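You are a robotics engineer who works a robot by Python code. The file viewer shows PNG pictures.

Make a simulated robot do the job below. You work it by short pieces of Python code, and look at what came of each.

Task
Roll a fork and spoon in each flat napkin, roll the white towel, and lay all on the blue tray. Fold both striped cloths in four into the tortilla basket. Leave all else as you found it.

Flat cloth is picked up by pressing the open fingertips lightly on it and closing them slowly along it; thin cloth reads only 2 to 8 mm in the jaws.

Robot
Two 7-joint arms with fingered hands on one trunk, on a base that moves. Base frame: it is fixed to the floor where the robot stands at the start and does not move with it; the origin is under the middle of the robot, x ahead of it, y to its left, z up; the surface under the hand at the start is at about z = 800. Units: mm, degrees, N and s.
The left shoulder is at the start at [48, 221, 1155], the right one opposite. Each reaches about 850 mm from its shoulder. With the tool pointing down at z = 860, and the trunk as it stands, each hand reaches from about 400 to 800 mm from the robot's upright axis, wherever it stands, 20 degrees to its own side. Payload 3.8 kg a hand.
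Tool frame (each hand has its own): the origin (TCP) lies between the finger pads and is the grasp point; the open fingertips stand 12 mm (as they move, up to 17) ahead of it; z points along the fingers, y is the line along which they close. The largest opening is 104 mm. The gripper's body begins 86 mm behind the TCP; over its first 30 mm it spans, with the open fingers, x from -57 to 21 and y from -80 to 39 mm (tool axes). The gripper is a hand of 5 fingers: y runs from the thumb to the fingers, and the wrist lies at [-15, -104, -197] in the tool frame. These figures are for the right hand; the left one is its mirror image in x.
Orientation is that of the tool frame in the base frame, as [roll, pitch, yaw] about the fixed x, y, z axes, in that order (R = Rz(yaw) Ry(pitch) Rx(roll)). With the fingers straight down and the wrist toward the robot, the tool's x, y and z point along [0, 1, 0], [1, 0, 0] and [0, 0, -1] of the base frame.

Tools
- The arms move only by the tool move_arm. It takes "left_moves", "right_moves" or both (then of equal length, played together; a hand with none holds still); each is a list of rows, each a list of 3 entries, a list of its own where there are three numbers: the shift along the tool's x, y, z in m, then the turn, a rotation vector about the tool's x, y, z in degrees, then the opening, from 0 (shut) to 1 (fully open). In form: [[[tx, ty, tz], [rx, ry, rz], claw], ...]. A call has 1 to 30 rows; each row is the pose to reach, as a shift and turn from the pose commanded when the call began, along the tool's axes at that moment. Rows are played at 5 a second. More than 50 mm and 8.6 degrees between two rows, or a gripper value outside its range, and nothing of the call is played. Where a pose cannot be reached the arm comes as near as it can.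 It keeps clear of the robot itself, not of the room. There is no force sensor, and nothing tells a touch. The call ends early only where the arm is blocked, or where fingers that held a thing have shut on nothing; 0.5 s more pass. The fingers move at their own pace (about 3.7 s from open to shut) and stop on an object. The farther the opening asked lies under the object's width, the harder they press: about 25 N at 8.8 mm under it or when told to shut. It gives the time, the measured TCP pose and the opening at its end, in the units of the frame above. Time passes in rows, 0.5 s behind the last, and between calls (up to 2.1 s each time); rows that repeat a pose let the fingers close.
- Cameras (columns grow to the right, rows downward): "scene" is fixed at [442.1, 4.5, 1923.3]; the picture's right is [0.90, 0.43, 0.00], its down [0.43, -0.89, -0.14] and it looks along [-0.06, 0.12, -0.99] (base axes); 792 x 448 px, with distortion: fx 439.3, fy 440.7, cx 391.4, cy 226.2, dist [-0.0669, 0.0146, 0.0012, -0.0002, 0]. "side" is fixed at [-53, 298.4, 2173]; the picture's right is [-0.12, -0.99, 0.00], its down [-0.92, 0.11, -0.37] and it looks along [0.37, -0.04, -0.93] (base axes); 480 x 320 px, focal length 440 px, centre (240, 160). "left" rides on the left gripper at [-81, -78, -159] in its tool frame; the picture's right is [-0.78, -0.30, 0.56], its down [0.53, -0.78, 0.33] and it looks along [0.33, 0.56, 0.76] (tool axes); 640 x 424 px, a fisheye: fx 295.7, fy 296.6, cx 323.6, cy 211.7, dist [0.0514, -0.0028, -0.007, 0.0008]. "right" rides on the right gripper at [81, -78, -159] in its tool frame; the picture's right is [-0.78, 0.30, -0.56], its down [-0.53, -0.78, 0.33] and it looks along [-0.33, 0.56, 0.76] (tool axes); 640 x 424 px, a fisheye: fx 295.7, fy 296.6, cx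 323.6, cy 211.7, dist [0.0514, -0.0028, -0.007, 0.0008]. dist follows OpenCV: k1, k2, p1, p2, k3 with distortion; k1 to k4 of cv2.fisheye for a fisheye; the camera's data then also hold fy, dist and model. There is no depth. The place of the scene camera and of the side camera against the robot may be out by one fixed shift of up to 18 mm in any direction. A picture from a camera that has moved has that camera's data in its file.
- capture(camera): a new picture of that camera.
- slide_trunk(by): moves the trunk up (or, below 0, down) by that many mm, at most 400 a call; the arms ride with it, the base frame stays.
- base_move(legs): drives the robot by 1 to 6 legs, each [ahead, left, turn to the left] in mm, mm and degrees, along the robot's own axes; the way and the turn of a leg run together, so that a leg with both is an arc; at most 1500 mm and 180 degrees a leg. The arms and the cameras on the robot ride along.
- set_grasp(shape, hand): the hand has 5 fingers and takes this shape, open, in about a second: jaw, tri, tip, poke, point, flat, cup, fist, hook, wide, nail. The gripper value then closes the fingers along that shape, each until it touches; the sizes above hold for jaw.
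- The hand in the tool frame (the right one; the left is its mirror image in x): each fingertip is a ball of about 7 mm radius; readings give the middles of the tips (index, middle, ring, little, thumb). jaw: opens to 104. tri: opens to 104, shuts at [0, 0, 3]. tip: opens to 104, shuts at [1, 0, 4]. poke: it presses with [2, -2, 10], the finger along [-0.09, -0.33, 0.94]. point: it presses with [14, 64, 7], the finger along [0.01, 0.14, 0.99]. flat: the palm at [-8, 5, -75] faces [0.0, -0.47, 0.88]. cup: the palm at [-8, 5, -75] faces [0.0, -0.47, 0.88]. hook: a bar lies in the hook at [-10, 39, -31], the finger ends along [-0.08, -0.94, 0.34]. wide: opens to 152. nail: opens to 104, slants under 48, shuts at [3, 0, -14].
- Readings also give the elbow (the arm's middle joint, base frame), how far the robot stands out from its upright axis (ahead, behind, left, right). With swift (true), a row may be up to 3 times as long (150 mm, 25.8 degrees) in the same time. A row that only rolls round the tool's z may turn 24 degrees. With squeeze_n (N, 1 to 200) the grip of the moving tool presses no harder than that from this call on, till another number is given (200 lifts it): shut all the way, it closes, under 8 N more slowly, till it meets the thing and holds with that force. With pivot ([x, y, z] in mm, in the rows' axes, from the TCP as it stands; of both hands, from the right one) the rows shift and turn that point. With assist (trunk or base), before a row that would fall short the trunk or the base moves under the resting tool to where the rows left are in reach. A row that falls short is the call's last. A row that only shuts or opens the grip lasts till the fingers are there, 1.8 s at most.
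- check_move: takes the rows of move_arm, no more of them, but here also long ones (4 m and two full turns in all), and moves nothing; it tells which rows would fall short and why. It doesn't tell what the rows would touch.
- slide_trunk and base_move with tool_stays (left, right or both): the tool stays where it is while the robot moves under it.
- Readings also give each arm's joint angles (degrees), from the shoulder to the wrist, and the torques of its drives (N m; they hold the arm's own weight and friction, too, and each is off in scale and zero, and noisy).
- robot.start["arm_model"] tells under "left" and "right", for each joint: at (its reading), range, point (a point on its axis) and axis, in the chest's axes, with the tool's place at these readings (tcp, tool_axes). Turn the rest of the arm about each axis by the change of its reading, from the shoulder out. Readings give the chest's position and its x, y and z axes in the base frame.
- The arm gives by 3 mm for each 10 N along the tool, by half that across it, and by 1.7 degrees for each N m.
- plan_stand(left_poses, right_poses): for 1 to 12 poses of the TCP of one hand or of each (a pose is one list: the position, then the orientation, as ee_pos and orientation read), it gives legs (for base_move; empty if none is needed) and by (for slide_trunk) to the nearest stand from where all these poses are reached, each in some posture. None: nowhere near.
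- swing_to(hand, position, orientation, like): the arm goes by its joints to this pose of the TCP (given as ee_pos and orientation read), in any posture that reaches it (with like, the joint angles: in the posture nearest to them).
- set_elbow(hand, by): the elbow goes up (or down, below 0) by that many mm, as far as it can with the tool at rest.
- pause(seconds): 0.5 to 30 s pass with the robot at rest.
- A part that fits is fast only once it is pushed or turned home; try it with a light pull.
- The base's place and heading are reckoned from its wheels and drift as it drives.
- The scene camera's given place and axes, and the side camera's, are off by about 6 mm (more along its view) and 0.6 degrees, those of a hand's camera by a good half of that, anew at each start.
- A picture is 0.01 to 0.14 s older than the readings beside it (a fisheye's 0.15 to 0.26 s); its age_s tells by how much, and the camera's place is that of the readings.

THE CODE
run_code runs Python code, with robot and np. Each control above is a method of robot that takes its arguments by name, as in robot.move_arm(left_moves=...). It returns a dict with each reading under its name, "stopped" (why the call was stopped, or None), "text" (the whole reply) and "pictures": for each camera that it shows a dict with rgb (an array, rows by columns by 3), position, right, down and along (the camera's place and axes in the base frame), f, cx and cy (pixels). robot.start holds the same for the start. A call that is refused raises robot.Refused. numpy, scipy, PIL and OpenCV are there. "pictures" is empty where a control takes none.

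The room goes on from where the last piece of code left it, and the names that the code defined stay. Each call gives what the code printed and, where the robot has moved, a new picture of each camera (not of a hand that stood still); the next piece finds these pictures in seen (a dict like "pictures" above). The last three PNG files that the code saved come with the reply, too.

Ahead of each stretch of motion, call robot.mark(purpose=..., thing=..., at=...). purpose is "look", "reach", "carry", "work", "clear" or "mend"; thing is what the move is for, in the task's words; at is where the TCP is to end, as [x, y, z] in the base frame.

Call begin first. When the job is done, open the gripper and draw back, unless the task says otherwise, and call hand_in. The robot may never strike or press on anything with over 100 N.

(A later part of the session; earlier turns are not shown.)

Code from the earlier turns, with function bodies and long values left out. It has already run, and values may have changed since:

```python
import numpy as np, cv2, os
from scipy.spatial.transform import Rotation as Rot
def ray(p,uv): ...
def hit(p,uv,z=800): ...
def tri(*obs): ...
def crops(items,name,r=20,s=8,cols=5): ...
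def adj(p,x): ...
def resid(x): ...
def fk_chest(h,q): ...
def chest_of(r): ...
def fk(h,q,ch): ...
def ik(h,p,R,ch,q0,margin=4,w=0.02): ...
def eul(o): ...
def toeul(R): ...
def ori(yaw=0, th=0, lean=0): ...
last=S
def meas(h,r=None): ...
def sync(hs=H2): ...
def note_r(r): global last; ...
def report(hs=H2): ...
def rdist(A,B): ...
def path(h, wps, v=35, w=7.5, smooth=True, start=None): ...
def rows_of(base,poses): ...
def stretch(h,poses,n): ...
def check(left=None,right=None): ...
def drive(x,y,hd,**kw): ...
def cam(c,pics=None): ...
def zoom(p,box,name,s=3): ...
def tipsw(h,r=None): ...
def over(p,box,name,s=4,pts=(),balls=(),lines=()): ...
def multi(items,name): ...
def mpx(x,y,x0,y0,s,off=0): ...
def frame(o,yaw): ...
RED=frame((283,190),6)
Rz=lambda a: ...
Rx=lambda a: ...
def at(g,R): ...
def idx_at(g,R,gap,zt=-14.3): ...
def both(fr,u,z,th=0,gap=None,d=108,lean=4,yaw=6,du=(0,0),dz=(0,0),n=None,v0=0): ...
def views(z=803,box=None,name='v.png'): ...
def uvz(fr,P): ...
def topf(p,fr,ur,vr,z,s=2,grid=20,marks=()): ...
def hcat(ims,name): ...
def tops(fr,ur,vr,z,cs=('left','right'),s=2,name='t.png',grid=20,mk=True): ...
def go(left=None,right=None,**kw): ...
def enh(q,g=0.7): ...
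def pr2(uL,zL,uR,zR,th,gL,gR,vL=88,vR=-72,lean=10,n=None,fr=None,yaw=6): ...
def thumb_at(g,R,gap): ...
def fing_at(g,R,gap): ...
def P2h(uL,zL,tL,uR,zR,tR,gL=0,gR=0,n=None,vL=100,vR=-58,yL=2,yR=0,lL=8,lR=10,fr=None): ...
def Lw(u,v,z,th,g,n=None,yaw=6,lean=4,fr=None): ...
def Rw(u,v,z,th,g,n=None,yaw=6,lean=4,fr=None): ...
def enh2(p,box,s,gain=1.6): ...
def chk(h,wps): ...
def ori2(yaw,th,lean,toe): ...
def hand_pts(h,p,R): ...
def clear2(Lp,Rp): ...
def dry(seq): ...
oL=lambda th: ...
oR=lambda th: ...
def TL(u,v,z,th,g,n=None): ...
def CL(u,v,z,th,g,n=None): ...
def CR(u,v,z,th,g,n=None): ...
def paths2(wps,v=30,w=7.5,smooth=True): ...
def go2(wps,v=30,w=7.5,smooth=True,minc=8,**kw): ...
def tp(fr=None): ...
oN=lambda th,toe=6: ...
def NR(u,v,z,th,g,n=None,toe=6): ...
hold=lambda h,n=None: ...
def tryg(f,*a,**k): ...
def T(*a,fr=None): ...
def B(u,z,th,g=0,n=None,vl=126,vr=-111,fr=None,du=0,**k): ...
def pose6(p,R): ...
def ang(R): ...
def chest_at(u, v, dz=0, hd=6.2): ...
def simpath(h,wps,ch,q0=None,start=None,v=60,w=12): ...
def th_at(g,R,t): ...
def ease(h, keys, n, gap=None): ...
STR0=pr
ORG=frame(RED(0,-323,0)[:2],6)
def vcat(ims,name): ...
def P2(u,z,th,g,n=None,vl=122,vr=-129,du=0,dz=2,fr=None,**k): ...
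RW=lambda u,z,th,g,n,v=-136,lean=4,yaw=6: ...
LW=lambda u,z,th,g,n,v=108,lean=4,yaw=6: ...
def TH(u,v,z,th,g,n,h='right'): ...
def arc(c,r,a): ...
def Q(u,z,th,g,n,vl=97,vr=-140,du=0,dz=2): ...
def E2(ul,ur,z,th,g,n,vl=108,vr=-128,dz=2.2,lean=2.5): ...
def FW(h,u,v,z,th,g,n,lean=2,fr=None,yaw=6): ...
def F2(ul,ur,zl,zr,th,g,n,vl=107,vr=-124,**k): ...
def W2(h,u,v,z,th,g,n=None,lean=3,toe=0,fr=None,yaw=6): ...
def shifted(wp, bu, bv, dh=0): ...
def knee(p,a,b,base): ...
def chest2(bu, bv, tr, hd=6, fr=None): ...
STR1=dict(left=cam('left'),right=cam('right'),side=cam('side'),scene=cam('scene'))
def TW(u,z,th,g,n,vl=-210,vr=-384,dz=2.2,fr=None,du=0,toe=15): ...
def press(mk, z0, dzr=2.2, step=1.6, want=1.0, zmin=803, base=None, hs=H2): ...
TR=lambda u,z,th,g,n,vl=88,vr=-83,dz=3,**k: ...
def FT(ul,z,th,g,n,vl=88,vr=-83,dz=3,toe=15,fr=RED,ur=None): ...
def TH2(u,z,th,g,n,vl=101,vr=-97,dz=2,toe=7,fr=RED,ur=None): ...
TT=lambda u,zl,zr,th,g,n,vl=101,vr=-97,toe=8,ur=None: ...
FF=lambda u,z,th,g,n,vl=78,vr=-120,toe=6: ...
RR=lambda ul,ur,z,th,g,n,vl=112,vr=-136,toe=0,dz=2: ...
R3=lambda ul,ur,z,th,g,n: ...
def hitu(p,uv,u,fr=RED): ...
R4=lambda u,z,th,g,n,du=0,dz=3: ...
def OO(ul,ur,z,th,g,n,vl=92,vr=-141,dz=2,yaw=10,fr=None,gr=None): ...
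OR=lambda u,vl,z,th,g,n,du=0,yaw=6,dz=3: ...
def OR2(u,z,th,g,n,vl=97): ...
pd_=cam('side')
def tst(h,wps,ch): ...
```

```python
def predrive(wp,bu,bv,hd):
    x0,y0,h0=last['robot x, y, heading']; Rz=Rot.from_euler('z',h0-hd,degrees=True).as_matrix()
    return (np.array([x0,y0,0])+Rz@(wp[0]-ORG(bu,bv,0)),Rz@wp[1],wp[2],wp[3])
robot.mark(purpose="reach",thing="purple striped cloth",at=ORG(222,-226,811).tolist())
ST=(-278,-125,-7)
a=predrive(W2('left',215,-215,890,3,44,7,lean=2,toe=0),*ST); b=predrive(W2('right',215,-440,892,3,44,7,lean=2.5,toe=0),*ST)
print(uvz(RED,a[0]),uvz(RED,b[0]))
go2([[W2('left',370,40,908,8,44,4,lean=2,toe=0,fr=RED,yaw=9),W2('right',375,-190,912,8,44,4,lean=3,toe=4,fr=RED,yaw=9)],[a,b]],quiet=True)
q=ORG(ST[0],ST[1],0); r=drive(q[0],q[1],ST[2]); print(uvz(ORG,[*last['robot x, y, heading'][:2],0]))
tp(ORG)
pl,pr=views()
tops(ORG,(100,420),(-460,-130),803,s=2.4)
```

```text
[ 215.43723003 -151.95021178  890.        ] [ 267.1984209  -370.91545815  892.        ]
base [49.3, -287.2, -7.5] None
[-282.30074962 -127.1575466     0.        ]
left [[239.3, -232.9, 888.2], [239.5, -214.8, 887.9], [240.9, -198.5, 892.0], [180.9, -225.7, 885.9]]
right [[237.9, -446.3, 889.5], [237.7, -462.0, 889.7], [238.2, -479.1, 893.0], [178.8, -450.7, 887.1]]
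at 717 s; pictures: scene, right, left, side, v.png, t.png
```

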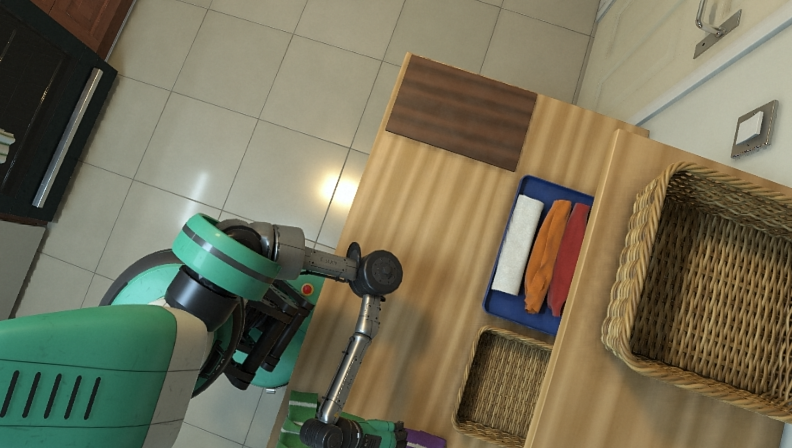

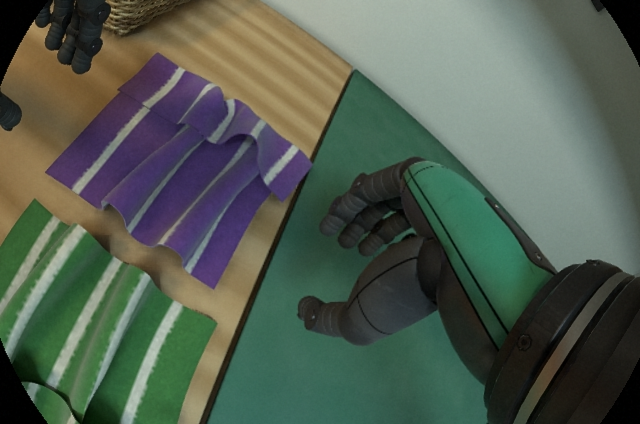

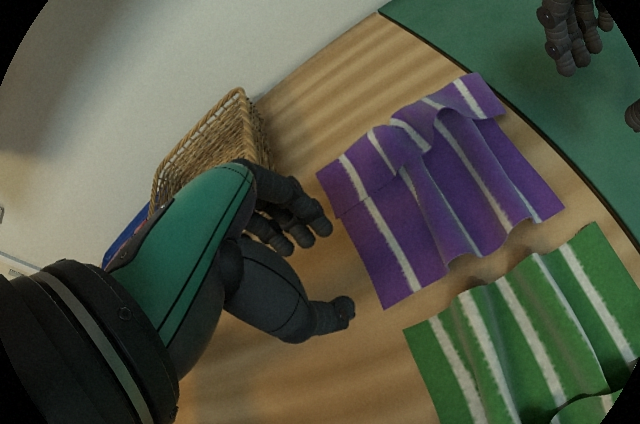

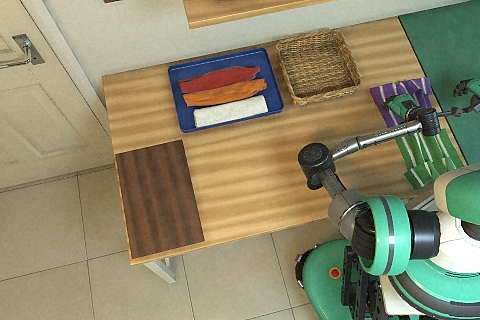

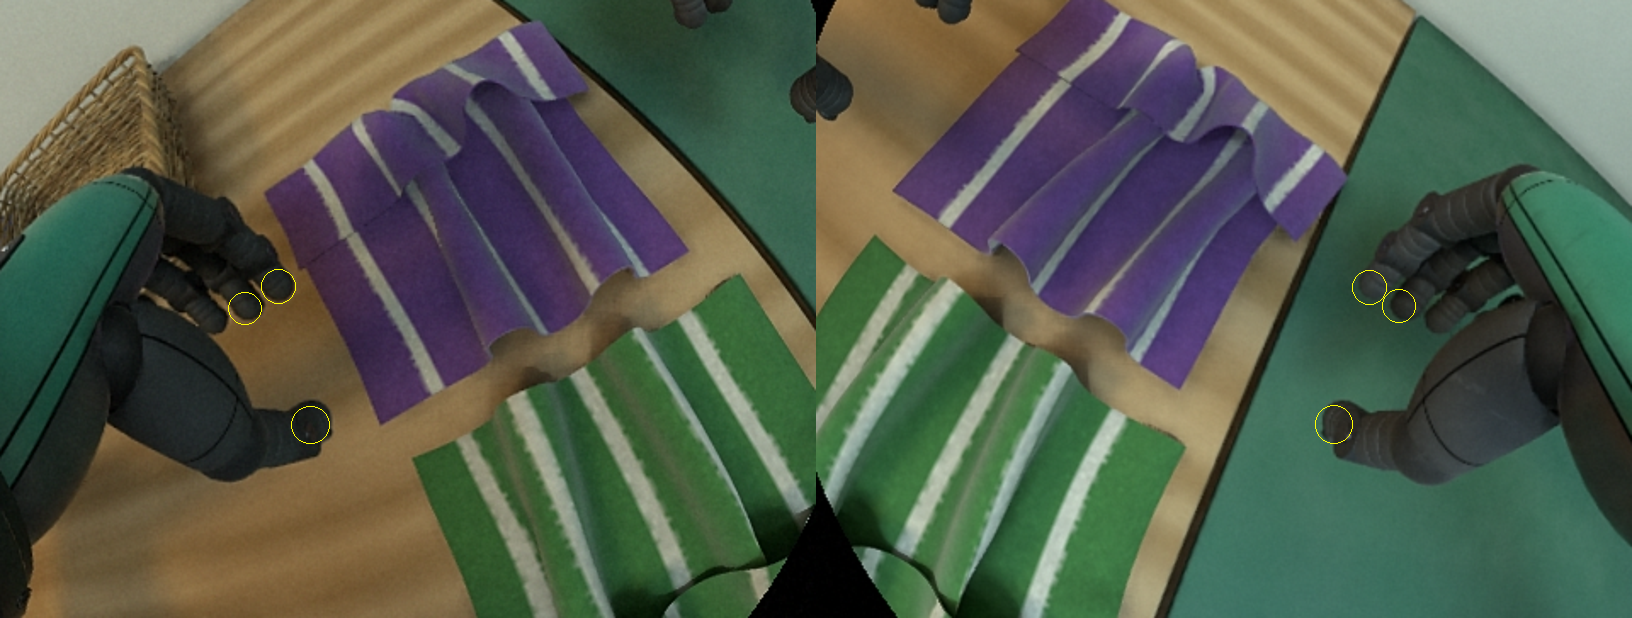

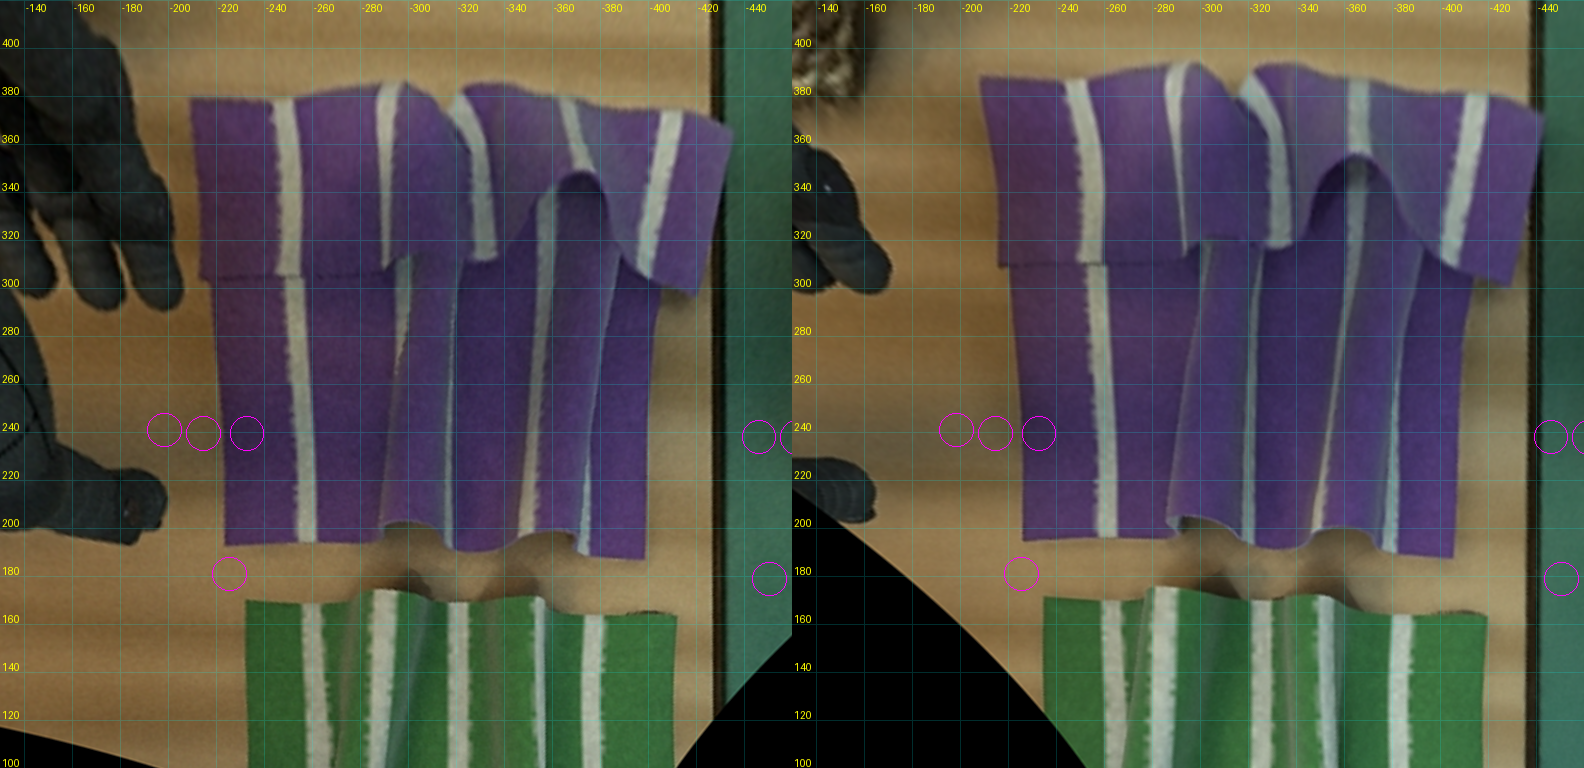

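```python
PL=lambda u,v,z,th,g,n,toe=0,lean=2: W2('left',u,v,z,th,g,n,lean=lean,toe=toe,yaw=5)
PR=lambda u,v,z,th,g,n,toe=0,lean=2.5: W2('right',u,v,z,th,g,n,lean=lean,toe=toe,yaw=5)
go2([[PL(227,-238,845,2,45,3),PR(220,-460,870,2,45,3)],[PL(227.5,-240,818,2,45,3),PR(221,-460,850,2,45,3)]],quiet=True,squeeze_n=4)
zl,zr=press(lambda zl,zr,n:[PL(227.5,-240,zl,1.8,45,n),None],809.2,step=1.6,want=1.1,hs=['left'])
tp(ORG); report(['left'])
pl,pr=views()
```

```text
809.2 811.4 {'left': np.float64(1.3)} [12.56]
left [[257.4, -247.2, 808.3], [257.7, -230.9, 808.0], [257.6, -212.9, 811.5], [197.3, -239.8, 806.8]]
right [[250.3, -454.6, 846.5], [251.1, -470.8, 846.6], [250.7, -487.4, 849.9], [191.2, -459.1, 845.4]]
left t 720.3 pos [ 567.8 -346.7  810.9] err [-0.3 -0.6  1.7] rot err [-0.1 -0.1  0.1] gap 44.1 
   q [62.8, 23.6, -69.0, 106.6, 19.0, -95.2, 80.3] elb [378.0, -19.1, 950.2] 
   tq [12.56, -0.73, 5.59, 2.61, -0.43, -0.08, -0.09] 
   tips [[-6.0, 30.3, 3.8], [10.3, 30.3, 3.5], [28.1, 30.0, -0.6], [42.2, 32.1, -11.9], [0.4, -30.0, 3.1]]
at 720 s; pictures: scene, right, left, side, v.png
```

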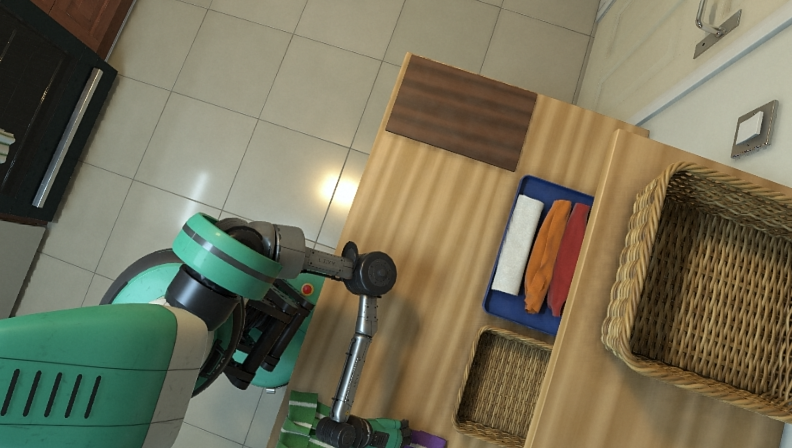

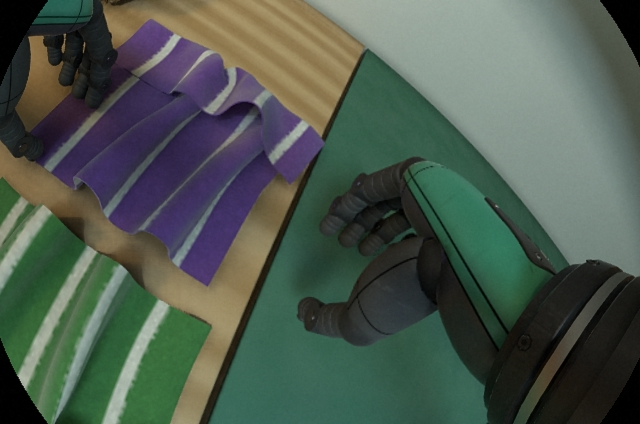

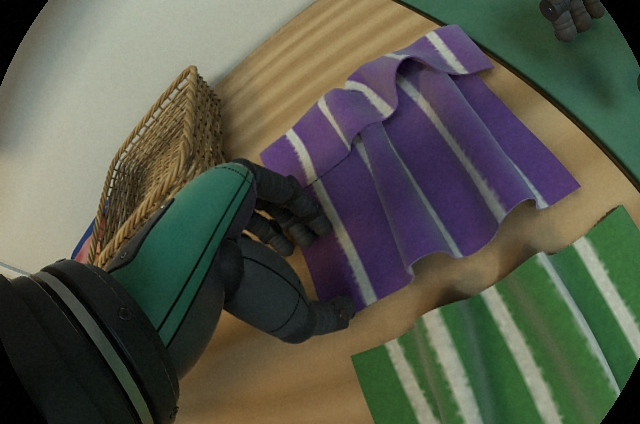

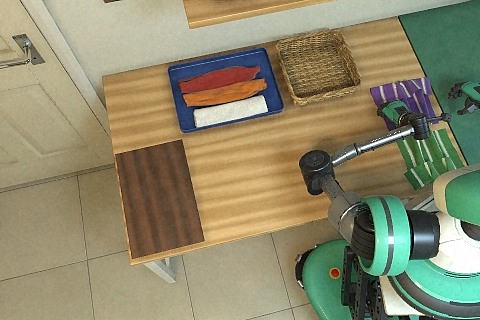

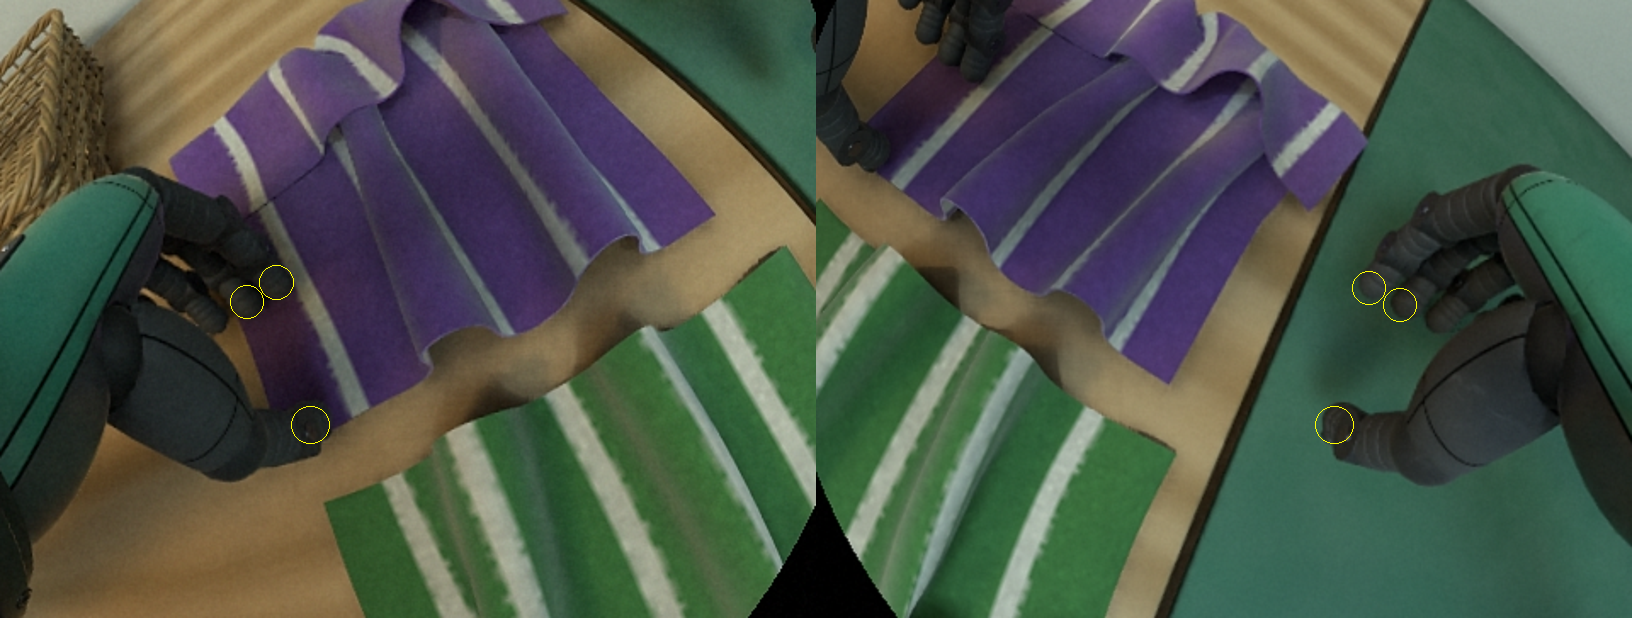

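```python
robot.mark(purpose="work",thing="purple striped cloth",at=ORG(232,-172,820).tolist())
go(path('left',[PL(228,-240,809.2,1.5,0,1),PL(228,-240,809.2,1.5,0,5)]),None,quiet=True,squeeze_n=4)
tp(ORG)
go2([[PL(228,-240,809.4,1.5,0,2),PR(221,-460,850,2,45,2)],[PL(228,-239,814,2,0,2),PR(221,-460,850,2,45,2)],[PL(234,-205,821,2,0,3),PR(221,-430,848,2,45,3)],[PL(236,-170,820,2,0,3),PR(221,-393,840,2,45,3)]],quiet=True,squeeze_n=8)
tp(ORG)
pl,pr=views()
tops(ORG,(100,420),(-460,-130),803,s=2.4)
```

```text
left [[230.1, -246.8, 807.0], [235.7, -230.0, 805.6], [234.4, -212.9, 808.2], [212.7, -239.6, 807.7]]
right [[250.3, -454.6, 846.4], [251.1, -470.9, 846.5], [250.7, -487.4, 849.8], [191.2, -459.1, 845.3]]
left [[238.1, -175.5, 815.7], [236.7, -158.8, 814.1], [235.2, -141.3, 817.6], [225.2, -169.6, 815.3]]
right [[250.4, -388.2, 836.6], [251.2, -404.4, 836.7], [250.7, -421.0, 840.0], [191.2, -392.6, 835.5]]
at 725 s; pictures: scene, right, left, side, v.png, t.png
```

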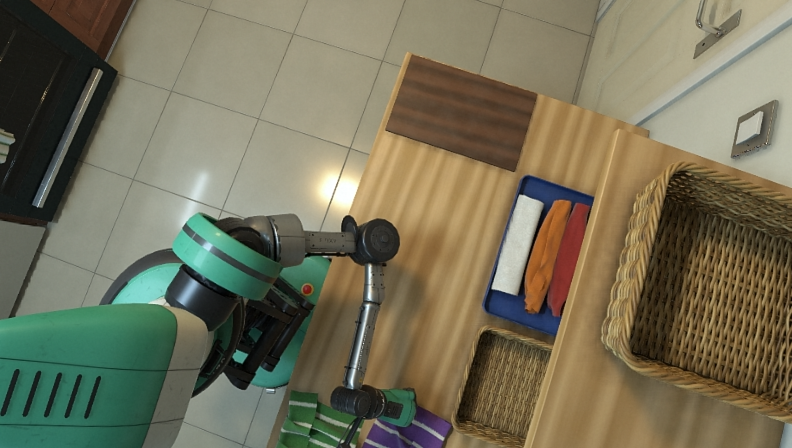

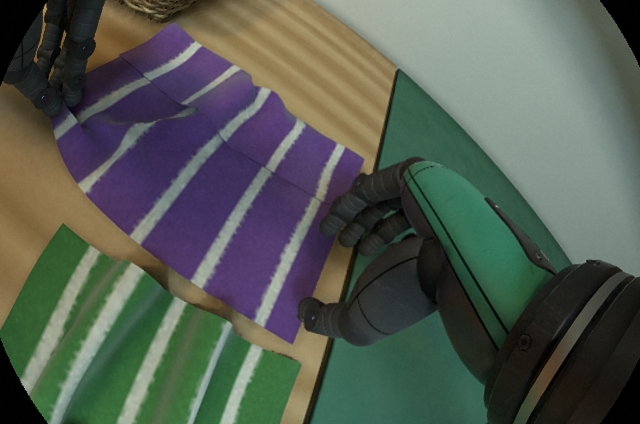

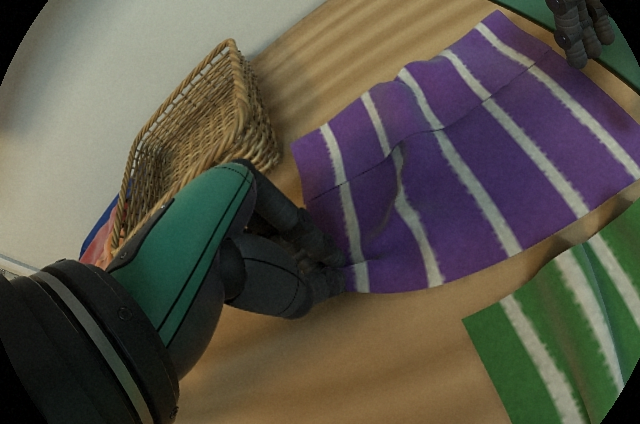

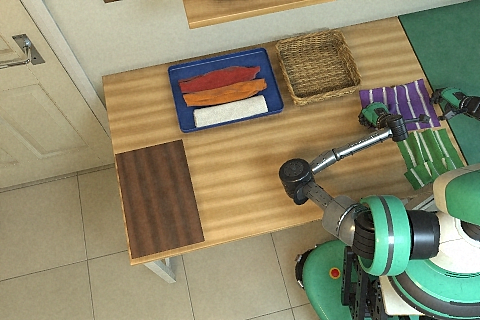

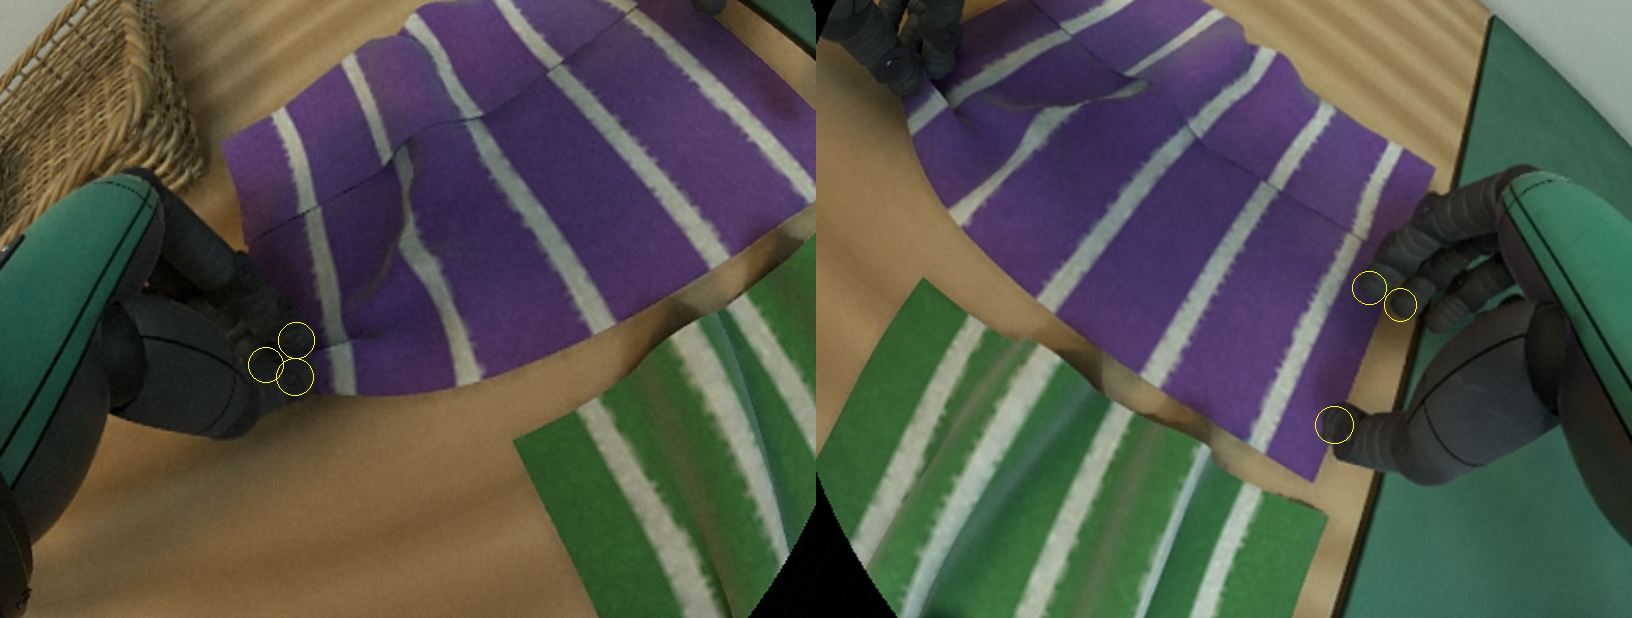

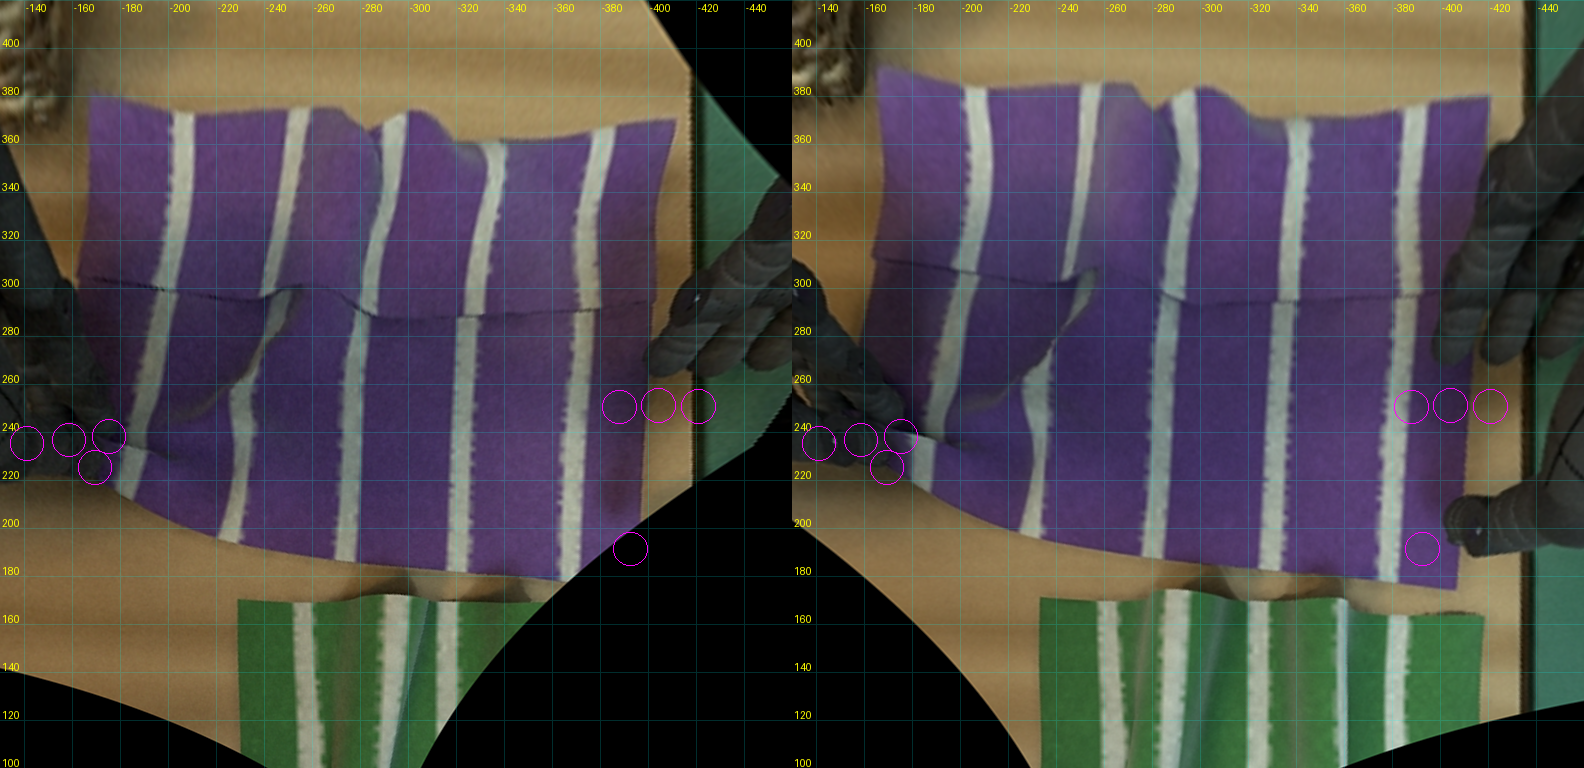

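```python
robot.mark(purpose="reach",thing="purple striped cloth",at=ORG(209,-390,812).tolist())
go(None,path('right',[PR(210,-390,820,2,45,3,toe=-2)]),quiet=True,squeeze_n=4)
zl,zr=press(lambda zl,zr,n:[None,PR(210,-390,zr,1.8,45,n,toe=-2)],809.2,step=1.6,want=1.1,hs=['right'])
tp(ORG)
go(None,path('right',[PR(211,-390,zr,1.5,0,1,toe=-2),PR(211,-390,zr,1.5,0,5,toe=-2)]),quiet=True,squeeze_n=4)
tp(ORG); ZR=zr
pl,pr=views()
```

```text
809.2 811.4 {'right': np.float64(1.5)} [7.76]
left [[238.1, -175.7, 816.4], [236.6, -159.0, 814.8], [235.2, -141.5, 818.2], [225.2, -169.9, 816.0]]
right [[239.2, -386.7, 809.4], [239.4, -403.0, 809.5], [238.4, -419.5, 812.8], [179.9, -388.9, 808.4]]
left [[238.0, -175.6, 816.5], [236.6, -158.9, 814.9], [235.1, -141.4, 818.3], [225.1, -169.7, 816.1]]
right [[221.5, -383.9, 809.1], [220.4, -400.9, 808.5], [215.0, -418.2, 810.2], [194.4, -389.1, 809.3]]
at 729 s; pictures: scene, right, side, v.png
```

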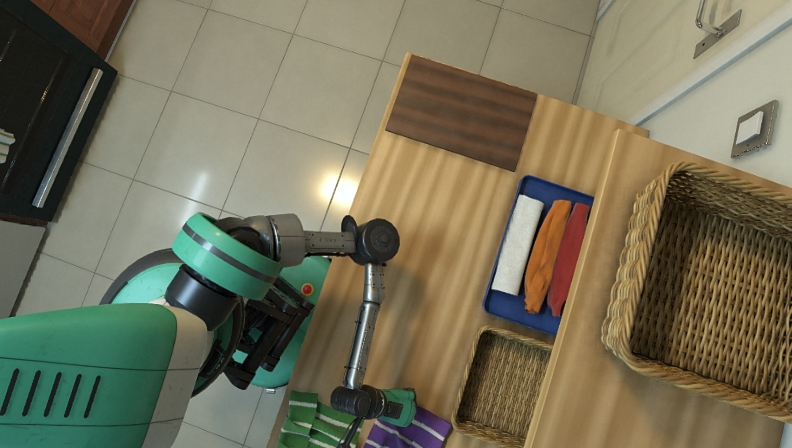

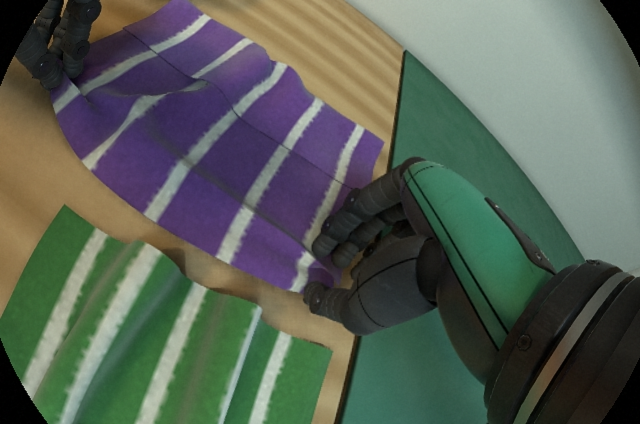

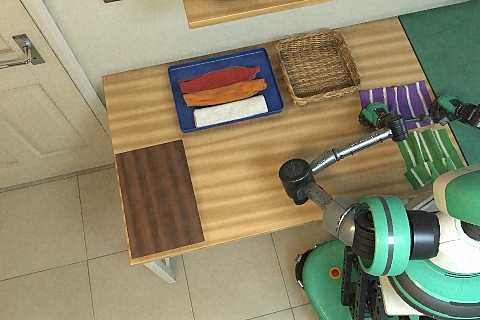

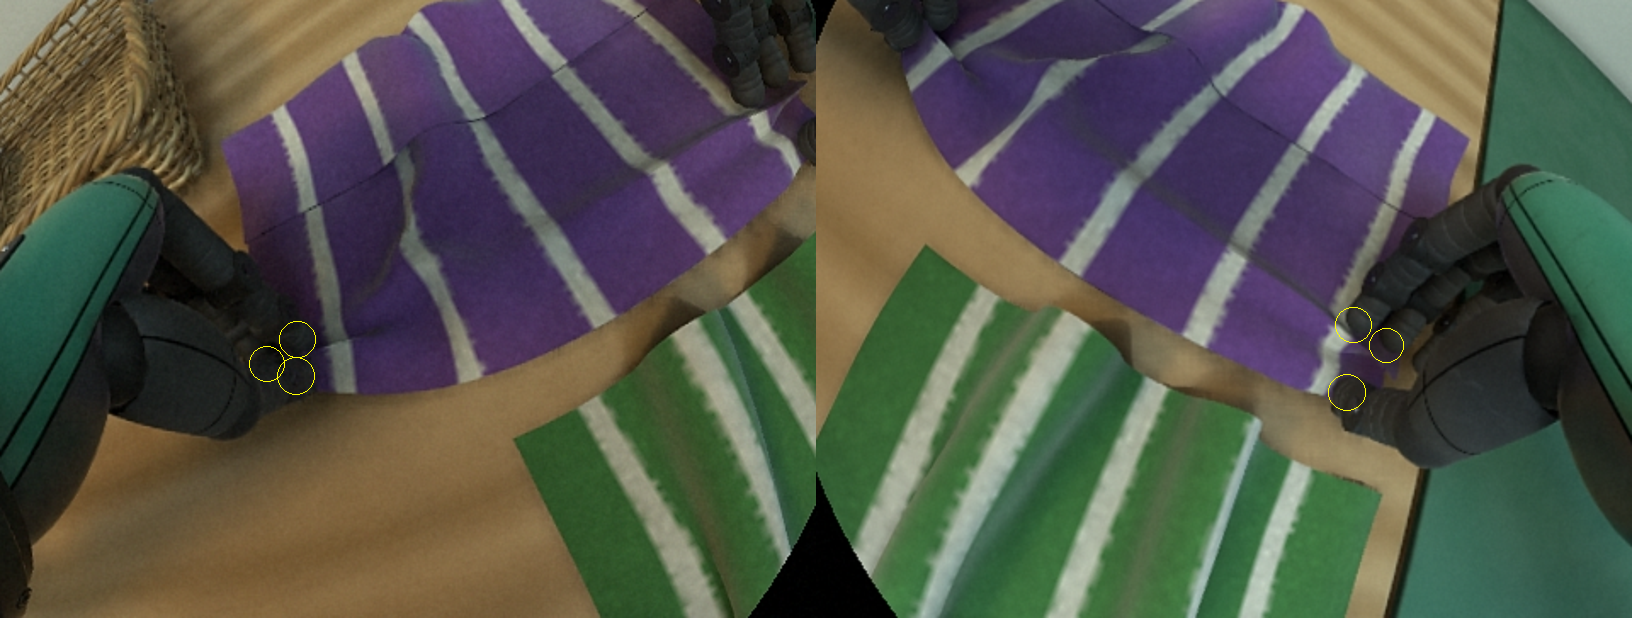

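```python
robot.mark(purpose="carry",thing="purple striped cloth",at=ORG(250,-280,1070).tolist())
PP=lambda u,vc,z,th,g,n,s=219,du=0,dz=2: [PL(u+du,vc+s/2,z,th,g,n),PR(u-du,vc-s/2,z+dz,th,g,n)]
go2([[PL(236,-170,820,2,0,3),PR(211,-390,ZR+0.2,1.5,0,3,toe=-2)],[PL(236,-171,821,2,0,2),PR(212,-390,816,2,0,2,toe=-2)],PP(238,-280,850,3,0,3,du=5),PP(250,-280,900,4,0,3)],quiet=True,squeeze_n=8)
tp(ORG)
pl,pr=views()
```

```text
left [[252.6, -175.5, 896.9], [251.2, -158.9, 895.3], [249.6, -141.4, 898.7], [239.7, -169.7, 896.1]]
right [[250.8, -382.9, 897.4], [251.3, -399.9, 895.7], [249.4, -416.8, 898.3], [240.7, -390.0, 897.1]]
at 732 s; pictures: scene, right, left, side, v.png
```

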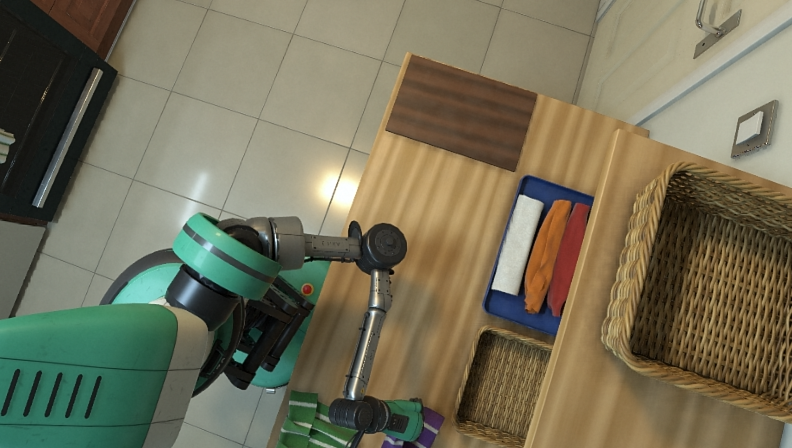

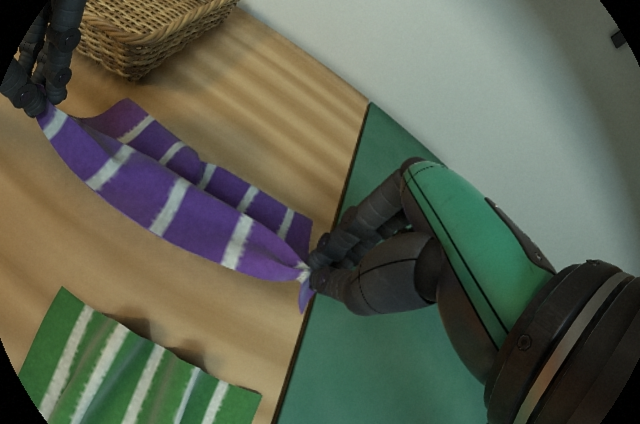

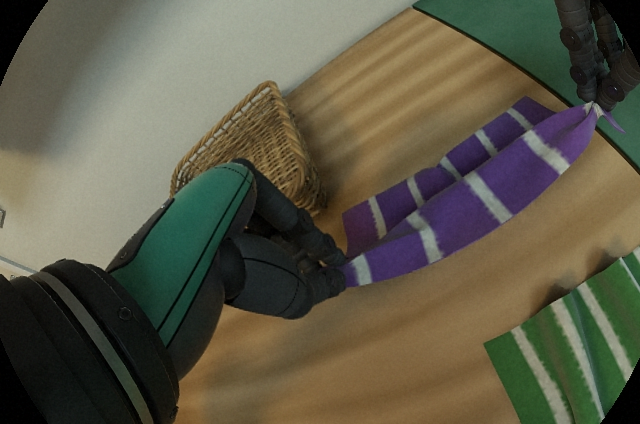

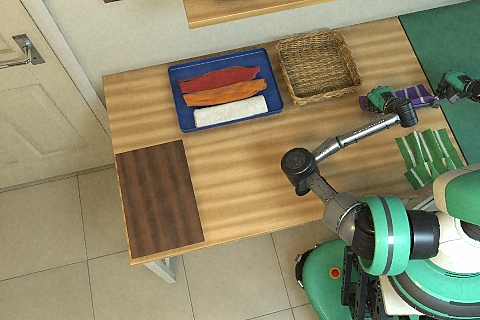

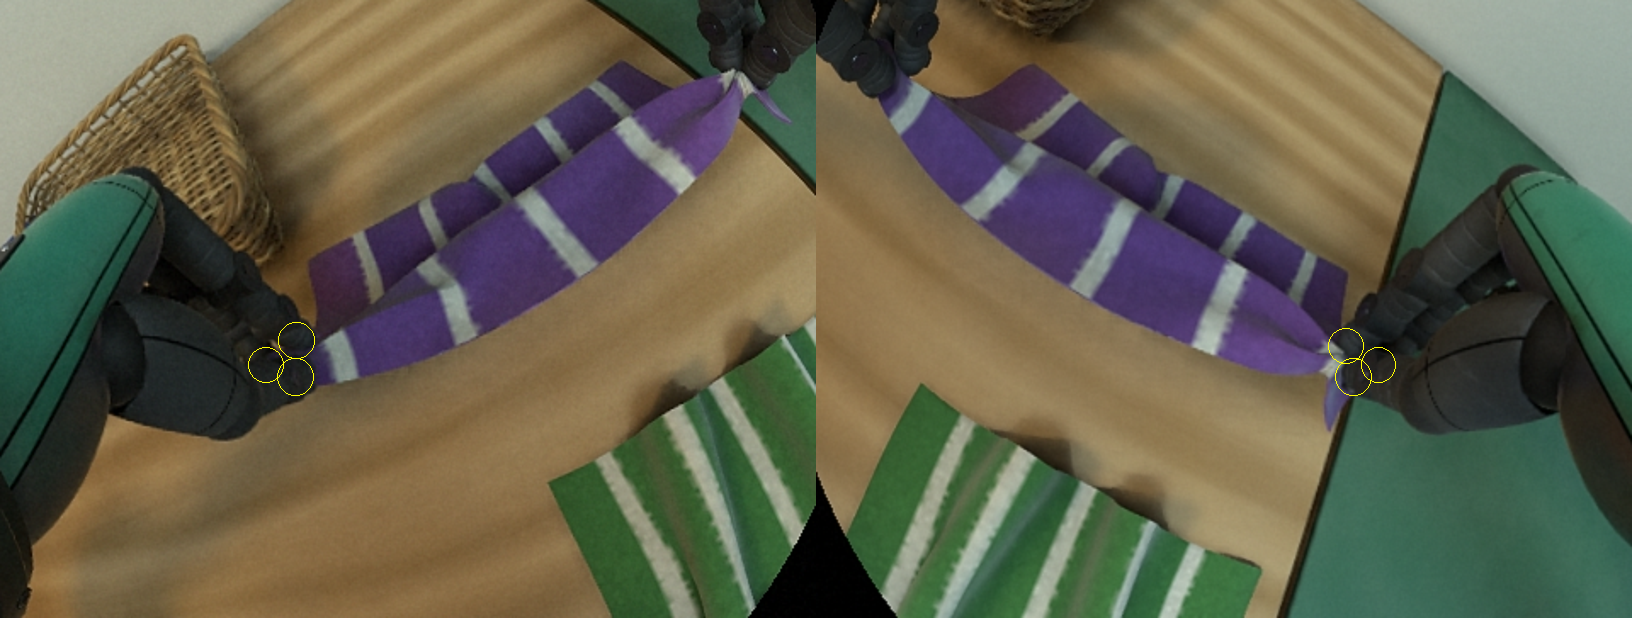

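```python
go2([PP(258,-278,985,6,0,4,s=217),PP(250,-255,1052,8,0,4,s=217),PP(205,-140,1062,8,0,5,s=217),PP(170,-52,1056,7,0,5,s=217)],quiet=True,squeeze_n=9)
tp(ORG)
pl,pr=views(); pd_=cam('side'); zoom(pd_,(270,80,440,210),'z.png',6)
```

```text
left hand would fall short: row 18 (row 18: joint 4 at its end (1 is at the shoulder); short by 7.0 mm and 0.0 degrees; the last pose is in reach with the trunk moved by -50.0 mm; with assist the robot looks for a place from which the rows are in reach)
left fingertips at the last pose, as now bent (base frame): [[483.0, -63.0, 1052.0], [480.0, -46.0, 1051.0], [477.0, -29.0, 1054.0], [476.0, -14.0, 1067.0], [469.0, -58.0, 1050.0]]
right fingertips at the last pose, as now bent (base frame): [[503.0, -267.0, 1054.0], [505.0, -283.0, 1052.0], [504.0, -301.0, 1055.0], [505.0, -315.0, 1068.0], [493.0, -274.0, 1052.0]]
Traceback (most recent call last):
  File "code289", line 1, in <module>
    go2([PP(258,-278,985,6,0,4,s=217),PP(250,-255,1052,8,0,4,s=217),PP(205,-140,1062,8,0,5,s=217),PP(170,-52,1056,7,0,5,s=217)],quiet=True,squeeze_n=9)
    ~~~^^^^^^^^^^^^^^^^^^^^^^^^^^^^^^^^^^^^^^^^^^^^^^^^^^^^^^^^^^^^^^^^^^^^^^^^^^^^^^^^^^^^^^^^^^^^^^^^^^^^^^^^^^^^^^^^^^^^^^^^^^^^^^^^^^^^^^^^^^^^^^^^
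  File "code110", line 12, in go2
    return go(A,B,**kw)
  File "code39", line 10, in go
    return _go1(E.get('left'),E.get('right'),**kw)
  File "code11", line 9, in go
    if 'every row is in reach' not in r['text']: print(r['text']); raise RuntimeError('not in reach; nothing moved')
                                                                   ^^^^^^^^^^^^^^^^^^^^^^^^^^^^^^^^^^^^^^^^^^^^^^^^^
RuntimeError: not in reach; nothing moved
at 732 s; pictures: scene, side
```

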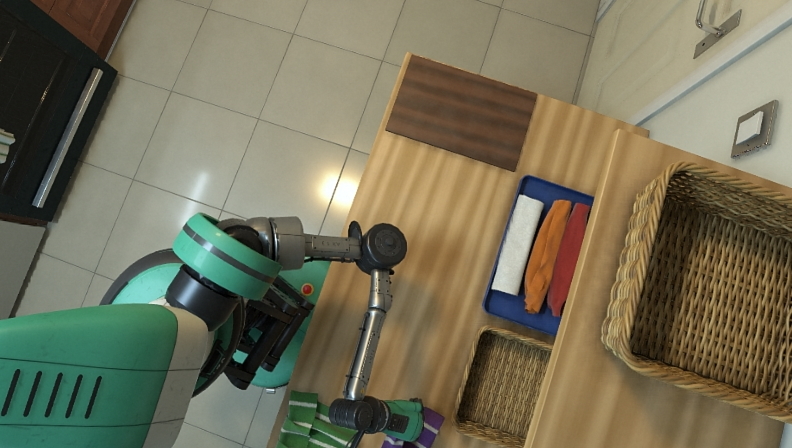

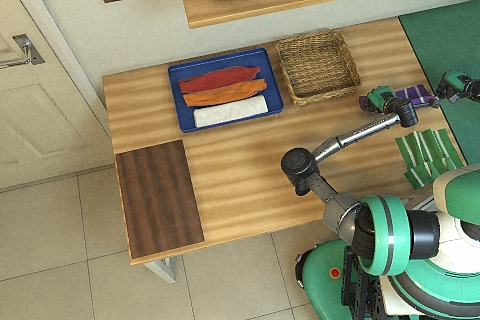

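```python
go2([PP(258,-278,985,6,0,4,s=217),PP(254,-255,1052,7,0,4,s=217),PP(222,-145,1062,5,0,5,s=217),PP(196,-60,1056,3,0,5,s=217)],quiet=True,squeeze_n=9)
tp(ORG)
pl,pr=views(); pd_=cam('side'); zoom(pd_,(270,80,440,210),'z.png',6)
```

```text
left [[198.3, 43.0, 1051.8], [197.4, 60.3, 1050.9], [195.9, 77.8, 1054.2], [186.2, 49.1, 1052.0]]
right [[196.7, -161.5, 1054.0], [197.0, -179.7, 1051.6], [195.1, -195.7, 1054.1], [186.3, -168.9, 1053.0]]
at 737 s; pictures: scene, right, left, side, v.png, z.png
```

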